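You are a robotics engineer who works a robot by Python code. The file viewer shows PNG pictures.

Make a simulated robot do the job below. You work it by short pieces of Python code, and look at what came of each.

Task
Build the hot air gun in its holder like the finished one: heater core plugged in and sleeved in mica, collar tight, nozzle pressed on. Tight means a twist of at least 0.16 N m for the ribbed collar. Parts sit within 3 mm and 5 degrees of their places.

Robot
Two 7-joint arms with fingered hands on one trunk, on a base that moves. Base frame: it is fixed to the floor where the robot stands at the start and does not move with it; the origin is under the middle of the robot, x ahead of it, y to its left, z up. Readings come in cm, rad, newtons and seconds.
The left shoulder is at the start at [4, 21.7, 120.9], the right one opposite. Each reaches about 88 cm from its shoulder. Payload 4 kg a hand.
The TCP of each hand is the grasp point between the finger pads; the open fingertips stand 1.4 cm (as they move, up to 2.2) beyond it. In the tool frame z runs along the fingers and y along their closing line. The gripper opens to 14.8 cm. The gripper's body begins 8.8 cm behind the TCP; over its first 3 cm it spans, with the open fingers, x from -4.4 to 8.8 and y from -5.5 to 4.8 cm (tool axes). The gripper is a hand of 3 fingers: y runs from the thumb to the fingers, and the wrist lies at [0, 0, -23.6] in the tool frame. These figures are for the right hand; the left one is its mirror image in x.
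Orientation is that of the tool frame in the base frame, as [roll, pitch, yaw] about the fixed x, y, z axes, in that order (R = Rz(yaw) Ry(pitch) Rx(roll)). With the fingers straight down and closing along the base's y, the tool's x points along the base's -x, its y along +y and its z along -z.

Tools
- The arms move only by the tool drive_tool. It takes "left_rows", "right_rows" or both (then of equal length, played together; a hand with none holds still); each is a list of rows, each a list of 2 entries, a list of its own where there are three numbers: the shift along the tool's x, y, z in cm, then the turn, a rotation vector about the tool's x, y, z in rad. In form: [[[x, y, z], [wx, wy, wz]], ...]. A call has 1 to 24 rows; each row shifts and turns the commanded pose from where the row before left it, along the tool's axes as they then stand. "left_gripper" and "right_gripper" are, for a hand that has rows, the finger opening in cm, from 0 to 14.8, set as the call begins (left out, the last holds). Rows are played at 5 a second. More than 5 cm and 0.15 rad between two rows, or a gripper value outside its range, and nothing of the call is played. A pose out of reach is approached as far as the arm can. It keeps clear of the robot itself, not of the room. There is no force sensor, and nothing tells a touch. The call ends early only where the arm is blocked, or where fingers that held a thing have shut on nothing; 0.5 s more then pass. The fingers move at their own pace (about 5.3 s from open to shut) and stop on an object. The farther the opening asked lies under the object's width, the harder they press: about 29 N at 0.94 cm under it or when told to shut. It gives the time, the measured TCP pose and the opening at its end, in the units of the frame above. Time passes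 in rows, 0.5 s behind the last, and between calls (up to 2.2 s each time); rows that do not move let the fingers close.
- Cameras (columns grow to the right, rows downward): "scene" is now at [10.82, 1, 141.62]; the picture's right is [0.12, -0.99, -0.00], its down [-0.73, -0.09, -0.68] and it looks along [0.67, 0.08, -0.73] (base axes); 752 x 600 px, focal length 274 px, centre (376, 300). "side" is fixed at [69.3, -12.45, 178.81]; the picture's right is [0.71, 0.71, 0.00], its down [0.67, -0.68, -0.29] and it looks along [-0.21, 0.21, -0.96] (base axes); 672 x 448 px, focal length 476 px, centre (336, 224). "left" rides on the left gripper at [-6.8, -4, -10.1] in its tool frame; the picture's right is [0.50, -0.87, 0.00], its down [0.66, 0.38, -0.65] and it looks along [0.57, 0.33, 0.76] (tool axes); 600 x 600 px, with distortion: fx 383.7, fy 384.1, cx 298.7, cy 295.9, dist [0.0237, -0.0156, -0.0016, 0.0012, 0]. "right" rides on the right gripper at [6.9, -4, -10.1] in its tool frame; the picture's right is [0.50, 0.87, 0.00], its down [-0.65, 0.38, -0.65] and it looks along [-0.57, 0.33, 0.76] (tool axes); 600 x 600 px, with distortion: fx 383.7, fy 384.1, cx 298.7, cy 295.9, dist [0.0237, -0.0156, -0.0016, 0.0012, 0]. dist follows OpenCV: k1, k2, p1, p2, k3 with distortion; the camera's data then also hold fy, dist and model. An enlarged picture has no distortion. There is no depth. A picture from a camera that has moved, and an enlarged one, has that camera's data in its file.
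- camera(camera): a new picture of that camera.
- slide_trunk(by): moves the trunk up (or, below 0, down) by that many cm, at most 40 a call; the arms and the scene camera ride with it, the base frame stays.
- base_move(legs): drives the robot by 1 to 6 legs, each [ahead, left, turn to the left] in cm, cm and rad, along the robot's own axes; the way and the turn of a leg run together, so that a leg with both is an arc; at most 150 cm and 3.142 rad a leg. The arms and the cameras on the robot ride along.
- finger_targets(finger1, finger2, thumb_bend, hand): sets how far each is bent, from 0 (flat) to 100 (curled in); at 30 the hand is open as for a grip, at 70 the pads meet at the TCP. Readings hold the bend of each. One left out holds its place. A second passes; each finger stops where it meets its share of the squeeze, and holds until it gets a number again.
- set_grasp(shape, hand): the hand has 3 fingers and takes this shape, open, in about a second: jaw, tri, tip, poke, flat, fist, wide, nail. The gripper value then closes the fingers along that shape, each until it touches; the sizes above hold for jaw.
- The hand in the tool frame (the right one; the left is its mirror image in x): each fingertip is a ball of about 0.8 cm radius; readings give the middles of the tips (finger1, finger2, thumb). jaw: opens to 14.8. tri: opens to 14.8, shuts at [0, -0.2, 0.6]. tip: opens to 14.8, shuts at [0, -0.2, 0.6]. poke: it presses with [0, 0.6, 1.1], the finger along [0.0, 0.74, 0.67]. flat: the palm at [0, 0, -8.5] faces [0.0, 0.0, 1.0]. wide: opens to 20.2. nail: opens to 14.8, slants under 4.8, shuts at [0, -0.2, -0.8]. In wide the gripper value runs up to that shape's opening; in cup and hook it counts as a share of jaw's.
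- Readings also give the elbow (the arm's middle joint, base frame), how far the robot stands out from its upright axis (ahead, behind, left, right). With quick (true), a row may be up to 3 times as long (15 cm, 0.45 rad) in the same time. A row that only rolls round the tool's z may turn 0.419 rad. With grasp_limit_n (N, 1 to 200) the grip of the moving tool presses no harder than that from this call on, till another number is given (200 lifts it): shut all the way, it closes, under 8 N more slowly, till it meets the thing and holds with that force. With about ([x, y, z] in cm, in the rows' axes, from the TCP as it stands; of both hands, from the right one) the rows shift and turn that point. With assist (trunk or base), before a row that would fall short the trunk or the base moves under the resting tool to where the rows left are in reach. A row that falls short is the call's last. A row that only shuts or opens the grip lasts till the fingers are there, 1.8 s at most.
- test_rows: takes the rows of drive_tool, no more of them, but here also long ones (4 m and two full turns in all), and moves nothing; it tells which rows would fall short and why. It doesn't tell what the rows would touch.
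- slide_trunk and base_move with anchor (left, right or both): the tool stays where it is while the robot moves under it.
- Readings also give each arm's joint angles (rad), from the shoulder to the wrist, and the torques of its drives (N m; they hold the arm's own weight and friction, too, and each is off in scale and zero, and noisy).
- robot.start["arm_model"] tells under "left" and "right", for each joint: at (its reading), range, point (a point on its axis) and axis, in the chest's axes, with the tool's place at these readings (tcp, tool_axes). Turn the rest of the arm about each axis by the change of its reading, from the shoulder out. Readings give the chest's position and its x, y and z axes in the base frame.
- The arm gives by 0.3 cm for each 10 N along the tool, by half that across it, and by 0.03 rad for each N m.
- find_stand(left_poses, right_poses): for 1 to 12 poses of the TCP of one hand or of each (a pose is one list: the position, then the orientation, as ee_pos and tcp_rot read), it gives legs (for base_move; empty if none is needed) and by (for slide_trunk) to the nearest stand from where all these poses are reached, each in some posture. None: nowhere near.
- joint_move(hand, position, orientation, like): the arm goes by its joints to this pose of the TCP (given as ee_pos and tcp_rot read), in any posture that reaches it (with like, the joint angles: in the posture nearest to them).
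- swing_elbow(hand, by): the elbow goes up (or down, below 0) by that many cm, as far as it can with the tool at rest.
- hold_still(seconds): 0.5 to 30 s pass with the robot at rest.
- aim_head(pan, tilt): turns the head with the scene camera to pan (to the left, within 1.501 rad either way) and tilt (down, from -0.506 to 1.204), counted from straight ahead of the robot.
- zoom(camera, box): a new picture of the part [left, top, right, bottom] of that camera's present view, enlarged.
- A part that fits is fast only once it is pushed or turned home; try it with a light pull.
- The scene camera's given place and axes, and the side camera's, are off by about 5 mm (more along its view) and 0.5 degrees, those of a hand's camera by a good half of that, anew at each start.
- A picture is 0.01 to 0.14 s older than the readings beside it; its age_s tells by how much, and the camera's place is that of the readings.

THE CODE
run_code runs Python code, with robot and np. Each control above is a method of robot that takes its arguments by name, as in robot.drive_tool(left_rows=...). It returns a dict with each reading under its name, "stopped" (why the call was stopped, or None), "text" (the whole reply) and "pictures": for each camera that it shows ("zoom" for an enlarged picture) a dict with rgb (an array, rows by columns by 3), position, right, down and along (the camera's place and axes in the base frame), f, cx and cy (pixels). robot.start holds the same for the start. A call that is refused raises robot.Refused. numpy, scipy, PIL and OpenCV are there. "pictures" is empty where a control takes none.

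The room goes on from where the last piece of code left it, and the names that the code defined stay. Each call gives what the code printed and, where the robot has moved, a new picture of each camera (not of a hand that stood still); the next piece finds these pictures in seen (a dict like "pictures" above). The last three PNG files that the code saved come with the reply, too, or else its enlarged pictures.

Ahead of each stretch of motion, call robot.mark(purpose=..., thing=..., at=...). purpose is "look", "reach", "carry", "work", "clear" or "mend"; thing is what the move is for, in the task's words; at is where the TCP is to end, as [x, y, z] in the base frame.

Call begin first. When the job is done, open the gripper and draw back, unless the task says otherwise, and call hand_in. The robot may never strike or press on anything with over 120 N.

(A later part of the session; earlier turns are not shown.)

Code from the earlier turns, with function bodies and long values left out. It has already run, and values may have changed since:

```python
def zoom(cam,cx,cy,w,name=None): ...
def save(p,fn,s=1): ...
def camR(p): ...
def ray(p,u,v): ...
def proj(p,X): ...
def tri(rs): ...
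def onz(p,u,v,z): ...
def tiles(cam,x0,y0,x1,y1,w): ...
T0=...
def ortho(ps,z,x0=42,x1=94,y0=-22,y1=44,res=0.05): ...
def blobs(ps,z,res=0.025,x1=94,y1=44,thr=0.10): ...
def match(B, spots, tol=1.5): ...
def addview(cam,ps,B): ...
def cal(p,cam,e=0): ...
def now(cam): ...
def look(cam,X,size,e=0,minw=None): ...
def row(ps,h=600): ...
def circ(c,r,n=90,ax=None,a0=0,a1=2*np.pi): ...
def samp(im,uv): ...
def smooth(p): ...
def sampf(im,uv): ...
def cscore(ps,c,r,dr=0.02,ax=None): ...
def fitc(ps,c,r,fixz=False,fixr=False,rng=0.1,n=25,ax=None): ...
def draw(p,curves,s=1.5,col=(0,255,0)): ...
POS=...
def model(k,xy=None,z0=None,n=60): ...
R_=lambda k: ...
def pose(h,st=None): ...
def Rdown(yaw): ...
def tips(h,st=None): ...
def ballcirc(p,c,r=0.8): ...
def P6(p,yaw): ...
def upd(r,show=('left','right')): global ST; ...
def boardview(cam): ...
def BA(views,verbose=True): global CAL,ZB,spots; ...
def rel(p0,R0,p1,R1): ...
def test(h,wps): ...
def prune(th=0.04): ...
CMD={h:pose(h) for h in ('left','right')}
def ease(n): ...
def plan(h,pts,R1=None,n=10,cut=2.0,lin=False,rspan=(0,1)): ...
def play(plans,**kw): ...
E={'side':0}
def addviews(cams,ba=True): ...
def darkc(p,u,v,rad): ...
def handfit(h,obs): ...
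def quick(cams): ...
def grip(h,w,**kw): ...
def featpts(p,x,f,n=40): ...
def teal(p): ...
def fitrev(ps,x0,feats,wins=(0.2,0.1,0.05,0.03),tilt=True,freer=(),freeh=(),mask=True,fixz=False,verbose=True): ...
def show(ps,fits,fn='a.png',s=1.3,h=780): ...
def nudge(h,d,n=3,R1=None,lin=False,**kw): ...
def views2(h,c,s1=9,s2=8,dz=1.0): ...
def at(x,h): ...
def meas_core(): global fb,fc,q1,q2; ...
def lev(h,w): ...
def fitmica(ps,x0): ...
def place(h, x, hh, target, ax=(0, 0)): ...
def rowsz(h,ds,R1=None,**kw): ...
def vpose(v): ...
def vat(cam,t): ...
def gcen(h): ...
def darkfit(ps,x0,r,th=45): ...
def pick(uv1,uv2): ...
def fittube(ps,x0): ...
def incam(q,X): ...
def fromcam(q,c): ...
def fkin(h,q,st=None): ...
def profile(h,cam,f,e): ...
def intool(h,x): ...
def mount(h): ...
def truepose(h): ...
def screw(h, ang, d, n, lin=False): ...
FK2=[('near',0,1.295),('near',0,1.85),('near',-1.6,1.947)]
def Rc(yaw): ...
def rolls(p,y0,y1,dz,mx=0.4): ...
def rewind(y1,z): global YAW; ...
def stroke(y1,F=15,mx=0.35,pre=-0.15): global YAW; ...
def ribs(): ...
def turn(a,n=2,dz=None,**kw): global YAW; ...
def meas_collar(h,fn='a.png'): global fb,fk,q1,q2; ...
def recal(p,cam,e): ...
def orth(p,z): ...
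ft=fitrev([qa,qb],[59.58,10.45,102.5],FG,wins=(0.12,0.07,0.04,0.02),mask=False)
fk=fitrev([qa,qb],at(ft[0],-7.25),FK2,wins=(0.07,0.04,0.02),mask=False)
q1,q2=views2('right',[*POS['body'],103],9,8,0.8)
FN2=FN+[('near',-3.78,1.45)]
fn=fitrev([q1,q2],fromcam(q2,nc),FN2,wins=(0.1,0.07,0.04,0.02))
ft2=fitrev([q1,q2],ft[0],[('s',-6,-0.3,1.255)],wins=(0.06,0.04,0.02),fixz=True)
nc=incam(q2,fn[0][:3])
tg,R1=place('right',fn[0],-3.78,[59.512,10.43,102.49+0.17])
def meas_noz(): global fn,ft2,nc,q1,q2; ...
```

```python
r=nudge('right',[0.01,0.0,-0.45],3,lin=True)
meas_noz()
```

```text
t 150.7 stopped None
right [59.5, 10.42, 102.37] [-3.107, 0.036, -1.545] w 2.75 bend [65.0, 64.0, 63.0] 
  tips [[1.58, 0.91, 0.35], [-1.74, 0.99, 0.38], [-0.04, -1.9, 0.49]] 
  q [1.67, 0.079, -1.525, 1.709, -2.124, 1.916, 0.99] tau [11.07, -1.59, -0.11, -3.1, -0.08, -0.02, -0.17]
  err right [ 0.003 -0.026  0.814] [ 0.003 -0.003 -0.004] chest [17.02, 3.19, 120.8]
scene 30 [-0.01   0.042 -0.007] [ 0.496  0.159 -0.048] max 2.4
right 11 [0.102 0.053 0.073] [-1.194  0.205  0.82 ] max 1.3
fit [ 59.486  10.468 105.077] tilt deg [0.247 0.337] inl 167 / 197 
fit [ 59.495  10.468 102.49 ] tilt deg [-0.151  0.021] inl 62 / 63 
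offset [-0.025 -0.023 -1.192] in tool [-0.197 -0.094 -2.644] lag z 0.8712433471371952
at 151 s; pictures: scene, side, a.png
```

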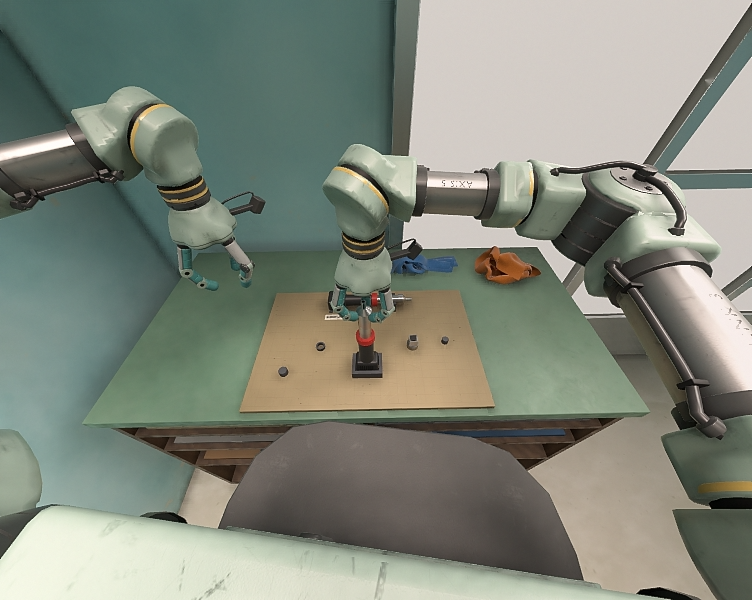

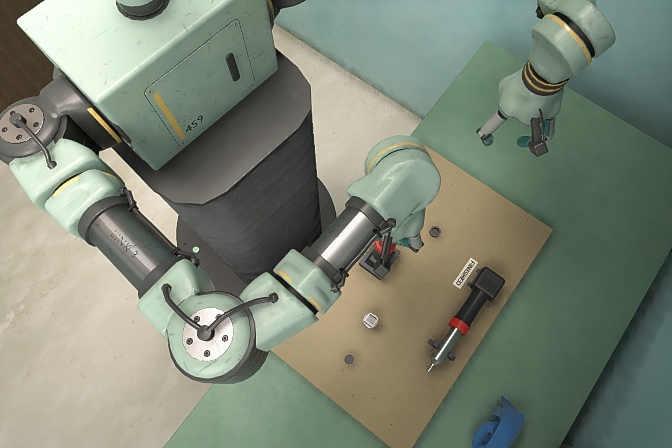

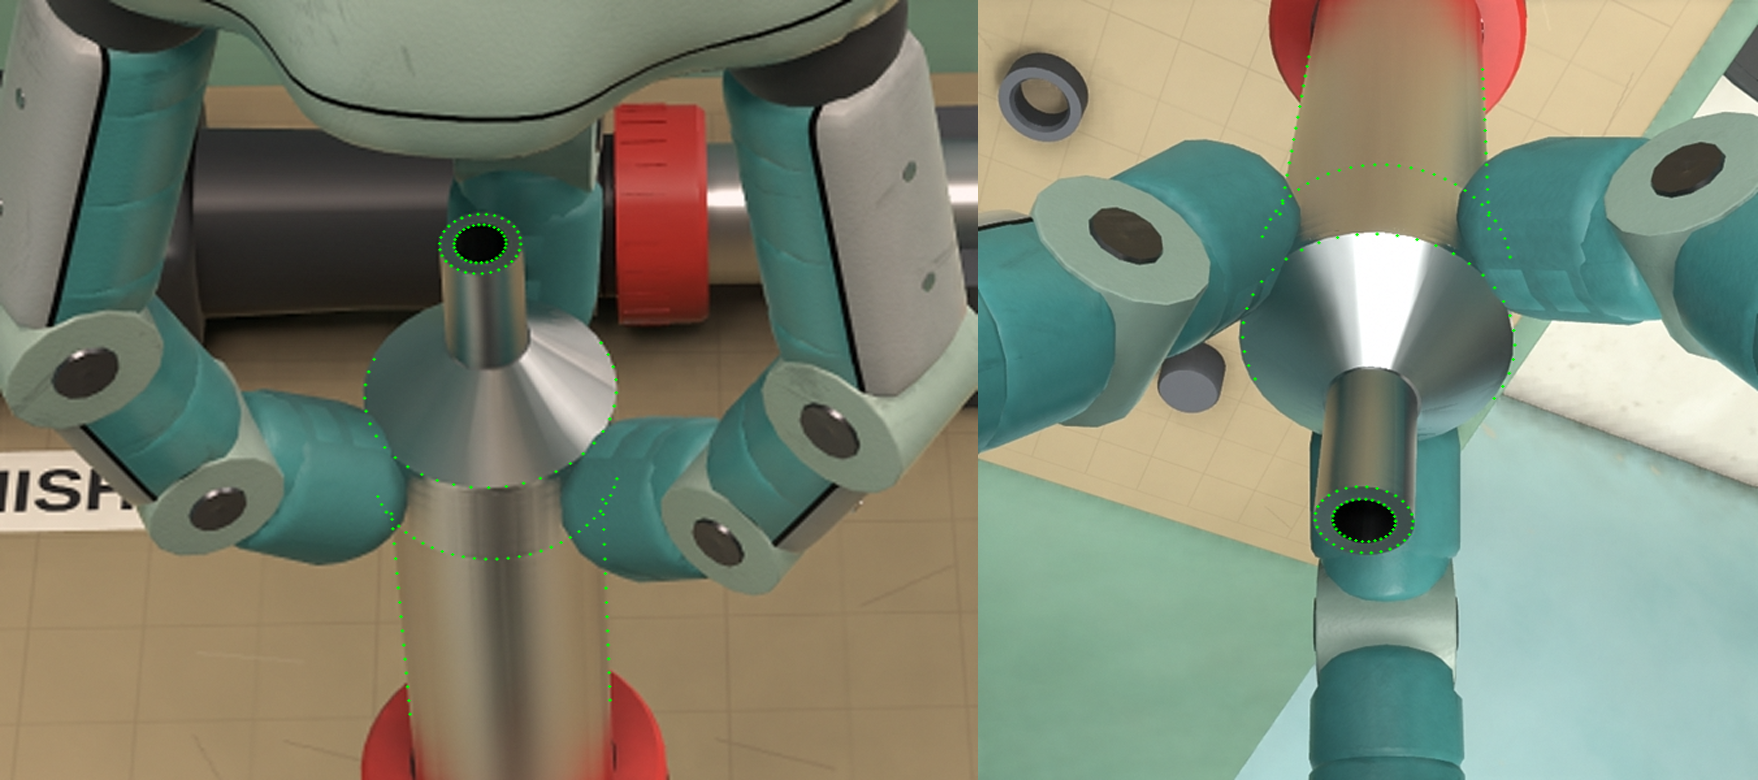

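```python
r=nudge('right',[0.0,0.0,1.2],5)
q1,q2=views2('right',[*POS['body'],100],11,9,1.5)
fn=fitrev([q1,q2],fromcam(q2,nc),FN2,wins=(0.12,0.07,0.04,0.02)); nc=incam(q2,fn[0][:3])
fk2=fitrev([q1,q2],fk[0]+[0,0,0.08,0,0],FK2,wins=(0.12,0.07,0.04,0.02))
print('tip over collar top',fn[0][2]-fk2[0][2],'(pressed: %.2f)'%(105.077-95.285),'lag z',truepose('right')[0][2]-CMD['right'][0][2])
show([q1,q2],[fn,fk2])
```

```text
t 152.4 stopped None
right [59.39, 10.47, 102.63] [-3.11, 0.033, -1.545] w 2.73 bend [65.0, 64.0, 63.0] 
  tips [[1.63, 0.87, 0.45], [-1.75, 0.93, 0.5], [-0.04, -1.9, 0.49]] 
  q [1.679, 0.079, -1.524, 1.709, -2.115, 1.923, 0.986] tau [18.58, 0.43, 6.37, -3.19, -0.26, -0.07, -0.08]
  err right [-0.107  0.024 -0.126] [-0.    -0.    -0.004] chest [17.22, 3.18, 120.96]
scene 30 [ 0.024 -0.021  0.011] [-0.291 -0.325  0.111] max 1.4
right 11 [ 0.08  -0.001 -0.065] [-1.316 -0.519  0.71 ] max 1.0
fit [ 59.459  10.368 105.273] tilt deg [-0.033 -0.324] inl 127 / 138 
fit [59.539 10.441 95.363] tilt deg [-0.028  0.016] inl 202 / 226 
tip over collar top 9.909221701789704 (pressed: 9.79) lag z -0.10536261932627156
at 152 s; pictures: scene, side, a.png
```

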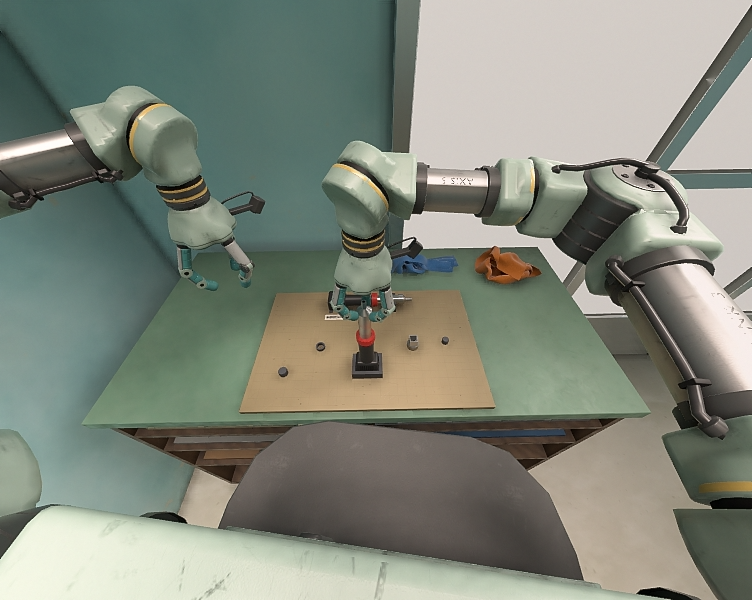

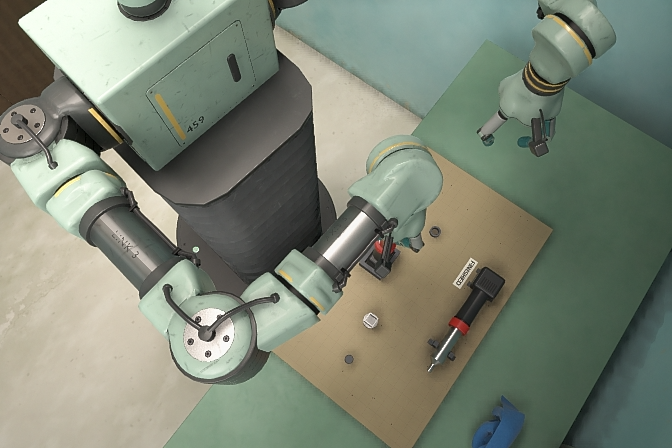

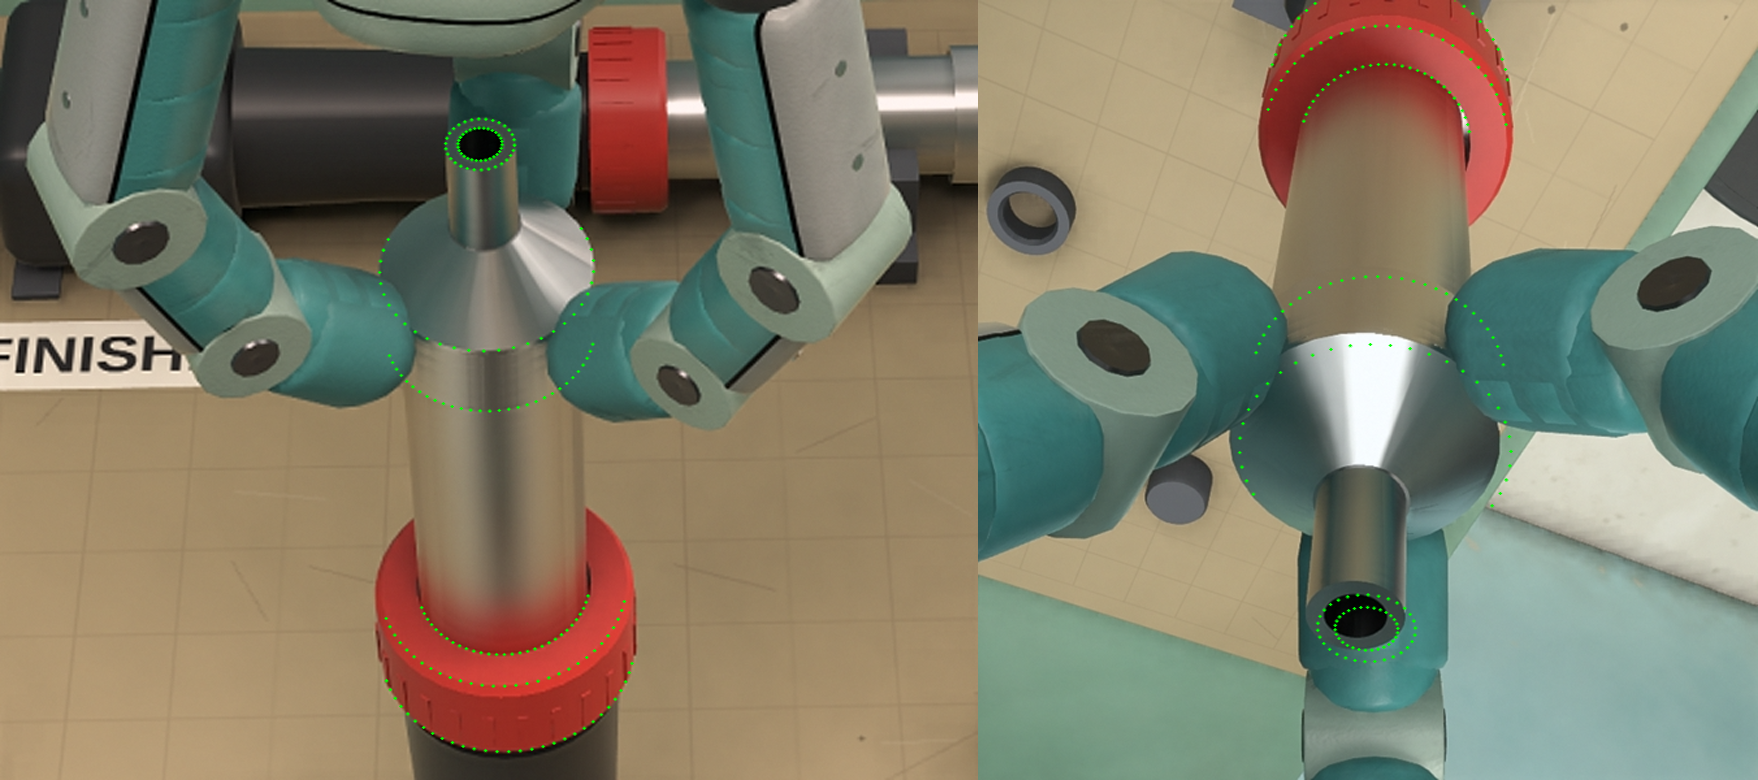

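```python
x0=pick((480,144),(1356,615)); print(x0)
fn=fitrev([q1,q2],x0[0],FN2,wins=(0.07,0.04,0.02)); nc=incam(q2,fn[0][:3])
print('tip over collar top',fn[0][2]-fk2[0][2])
show([q1,q2],[fn,fk2])
```

```text
(array([ 59.564,  10.381, 105.149]), [0.001, 0.001])
fit [ 59.571  10.393 105.143] tilt deg [ 0.05 -0.19] inl 185 / 195 
tip over collar top 9.779361562528038
at 152 s; pictures: a.png
```

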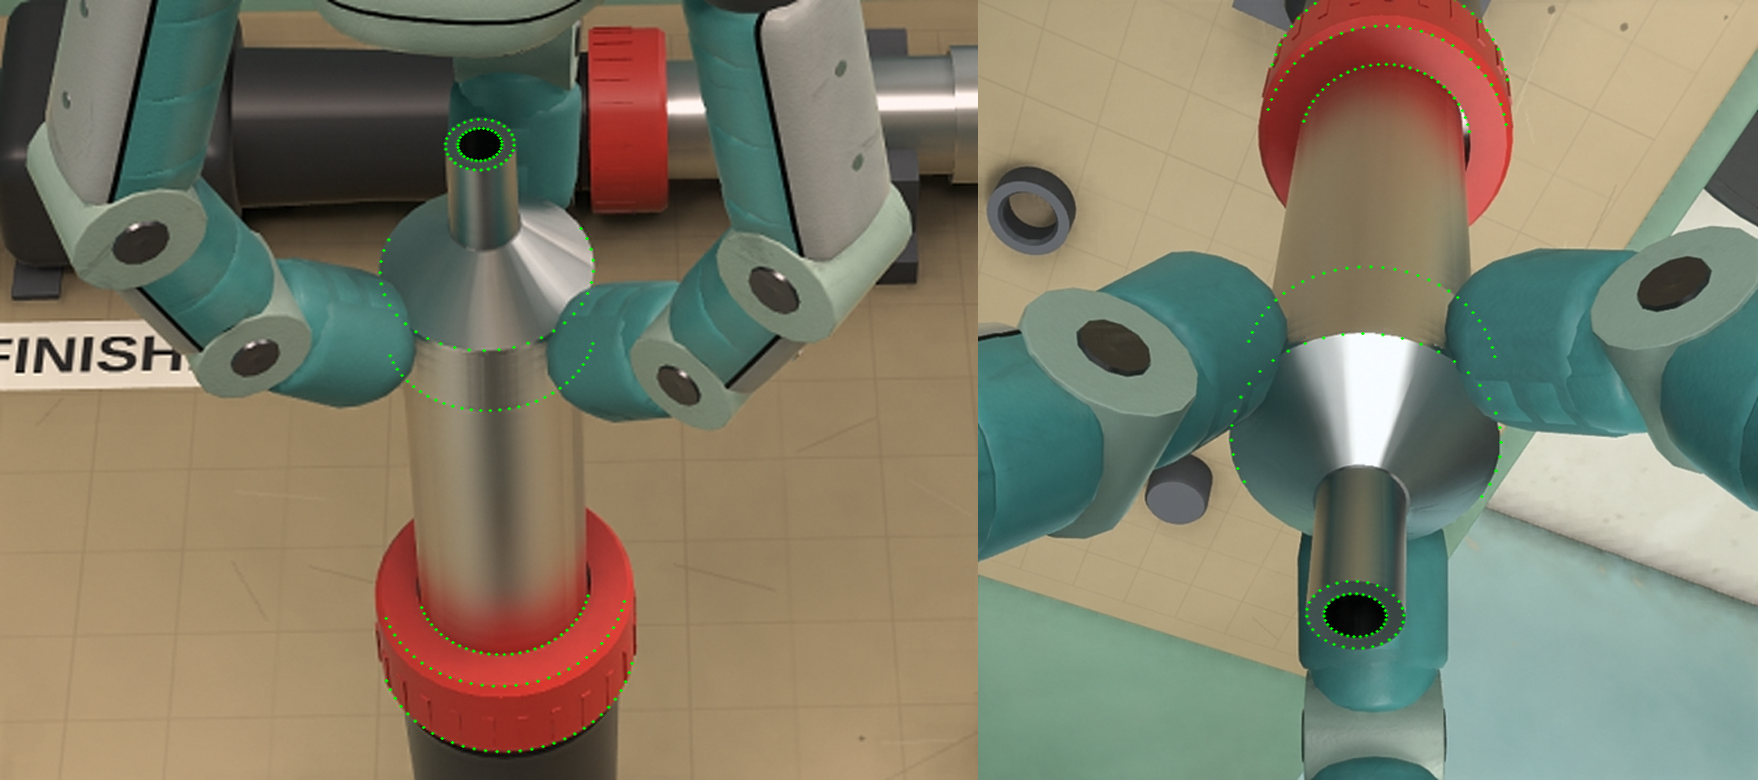

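```python
r=nudge('right',[-0.02,0.03,-0.27],2)
tr=[55.0,-14.0,110.0]
robot.mark(purpose='clear',thing='hot air gun',at=tr)
r=grip('right',4.6)
c0=CMD['right'][0]
r=play({'right':plan('right',[[c0[0],c0[1],110.0],tr],Rc(1.5),n=14,cut=2.8)},right_gripper=6.0)
quick(['scene'])
qa=look('scene',[*POS['body'],99],12,E['scene']); qb=look('side',[*POS['body'],99],8)
fn=fitrev([qa,qb],[59.53,10.43,105.07],FN2,wins=(0.1,0.07,0.04,0.02),mask=False)
fk2=fitrev([qa,qb],fk[0],FK2,wins=(0.07,0.04,0.02),mask=False)
print('tip over collar top',fn[0][:3]-fk2[0][:3])
show([qa,qb],[fn,fk2],'a.png')
save(look('scene',[66,10.5,88],30,E['scene']),'b.png',1.5)
Tsd=[cal(p,'side') for p in tiles('side',255,135,555,448,112)]
save(np.hstack([ortho([cal(p,'side') for p in T0['side']],ZB,res=0.07),ortho(Tsd,ZB,res=0.07)]),'c.png')
```

```text
t 153.5 stopped None
right [59.5, 10.32, 102.61] [-3.108, 0.034, -1.544] w 2.67 bend [65.0, 64.0, 63.0] 
  tips [[1.63, 0.87, 0.45], [-1.75, 0.93, 0.5], [-0.04, -1.9, 0.49]] 
  q [1.676, 0.079, -1.524, 1.71, -2.117, 1.92, 0.988] tau [16.8, -0.83, 4.49, -3.5, -0.08, 0.08, -0.16]
  err right [ 0.023 -0.156  0.124] [ 0.001 -0.002 -0.003] chest [17.18, 3.22, 120.89]
t 154.6 stopped None
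right [59.6, 10.36, 102.45] [-3.108, 0.033, -1.544] w 4.66 bend [58.0, 58.0, 57.0] 
  tips [[2.57, 1.5, 0.48], [-2.58, 1.57, 0.49], [-0.02, -3.03, 0.71]] 
  q [1.674, 0.079, -1.525, 1.71, -2.119, 1.918, 0.99] tau [17.37, -0.05, 5.51, -3.2, -0.12, 0.01, -0.14]
  err right [ 0.123 -0.116 -0.036] [-0.    -0.002 -0.003] chest [17.21, 3.22, 120.89]
t 158.7 stopped None
right [54.97, -14.1, 109.94] [3.141, -0.001, -1.642] w 6.11 bend [54.0, 54.0, 53.0] 
  tips [[3.29, 1.92, 0.54], [-3.33, 1.92, 0.55], [0.01, -3.79, 0.65]] 
  q [1.847, 0.738, -1.457, 2.159, -1.955, 2.101, 0.806] tau [14.25, -2.83, 4.37, -4.65, -0.16, 0.0, -0.15]
  err right [-0.03 -0.1  -0.06] [-0.006  0.003 -0.   ] chest [17.2, 3.11, 120.87]
scene 31 [ 0.005  0.044 -0.014] [ 0.486 -0.005  0.067] max 2.4
fit [ 59.586  10.503 105.073] tilt deg [0.091 0.096] inl 258 / 313 
fit [59.529 10.477 95.319] tilt deg [-0.182  0.205] inl 225 / 244 
tip over collar top [0.057 0.026 9.754]
at 159 s; pictures: scene, right, side, b.png, c.png
```

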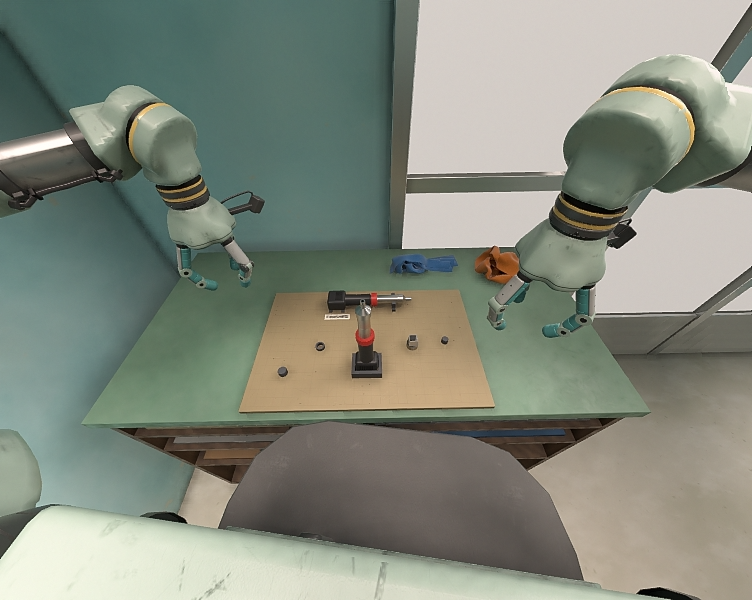

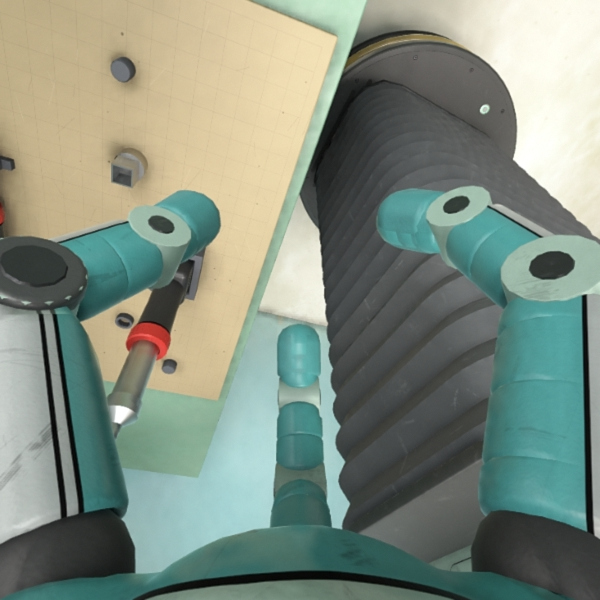

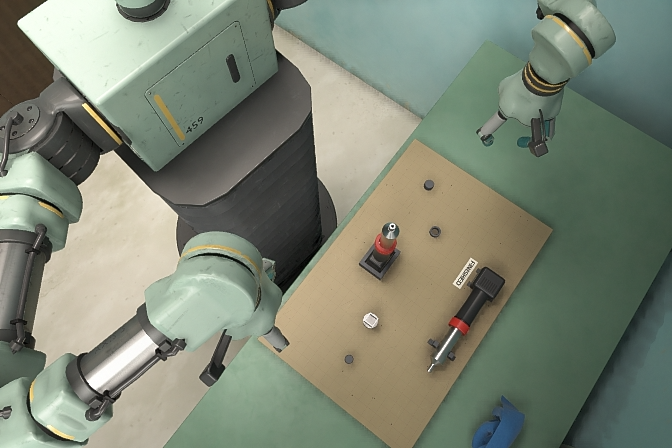

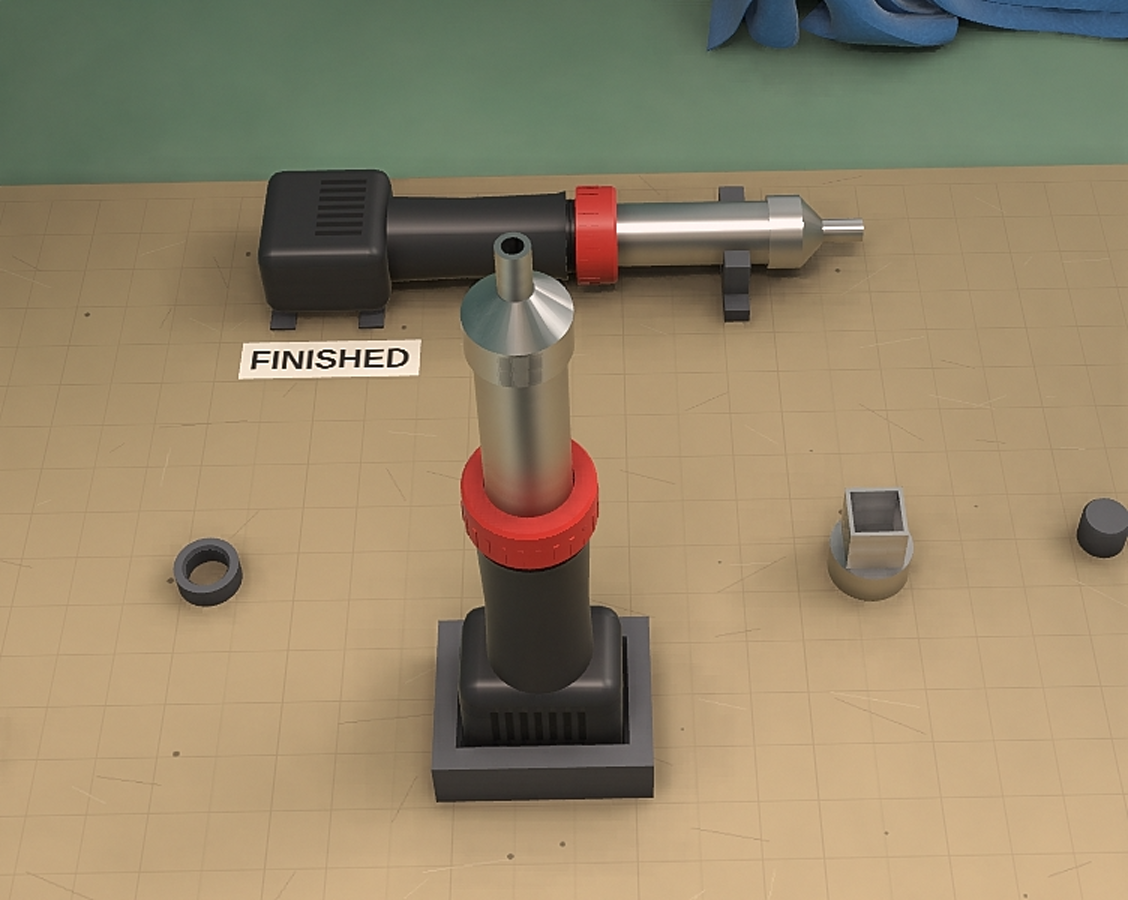

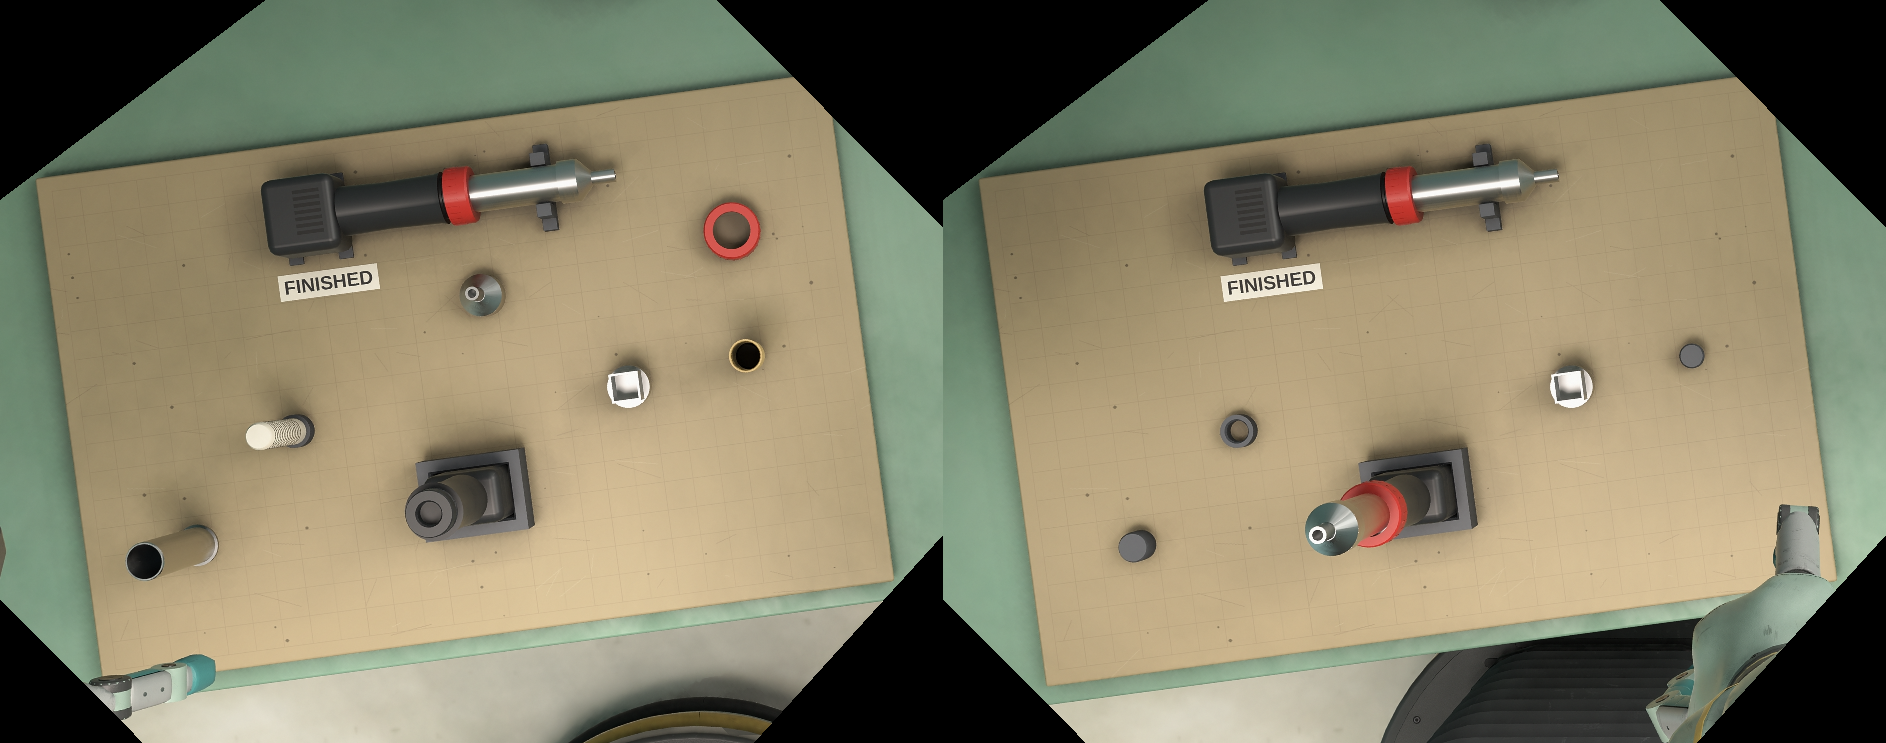

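Request:
hand_in()

```text
Handed in.
```

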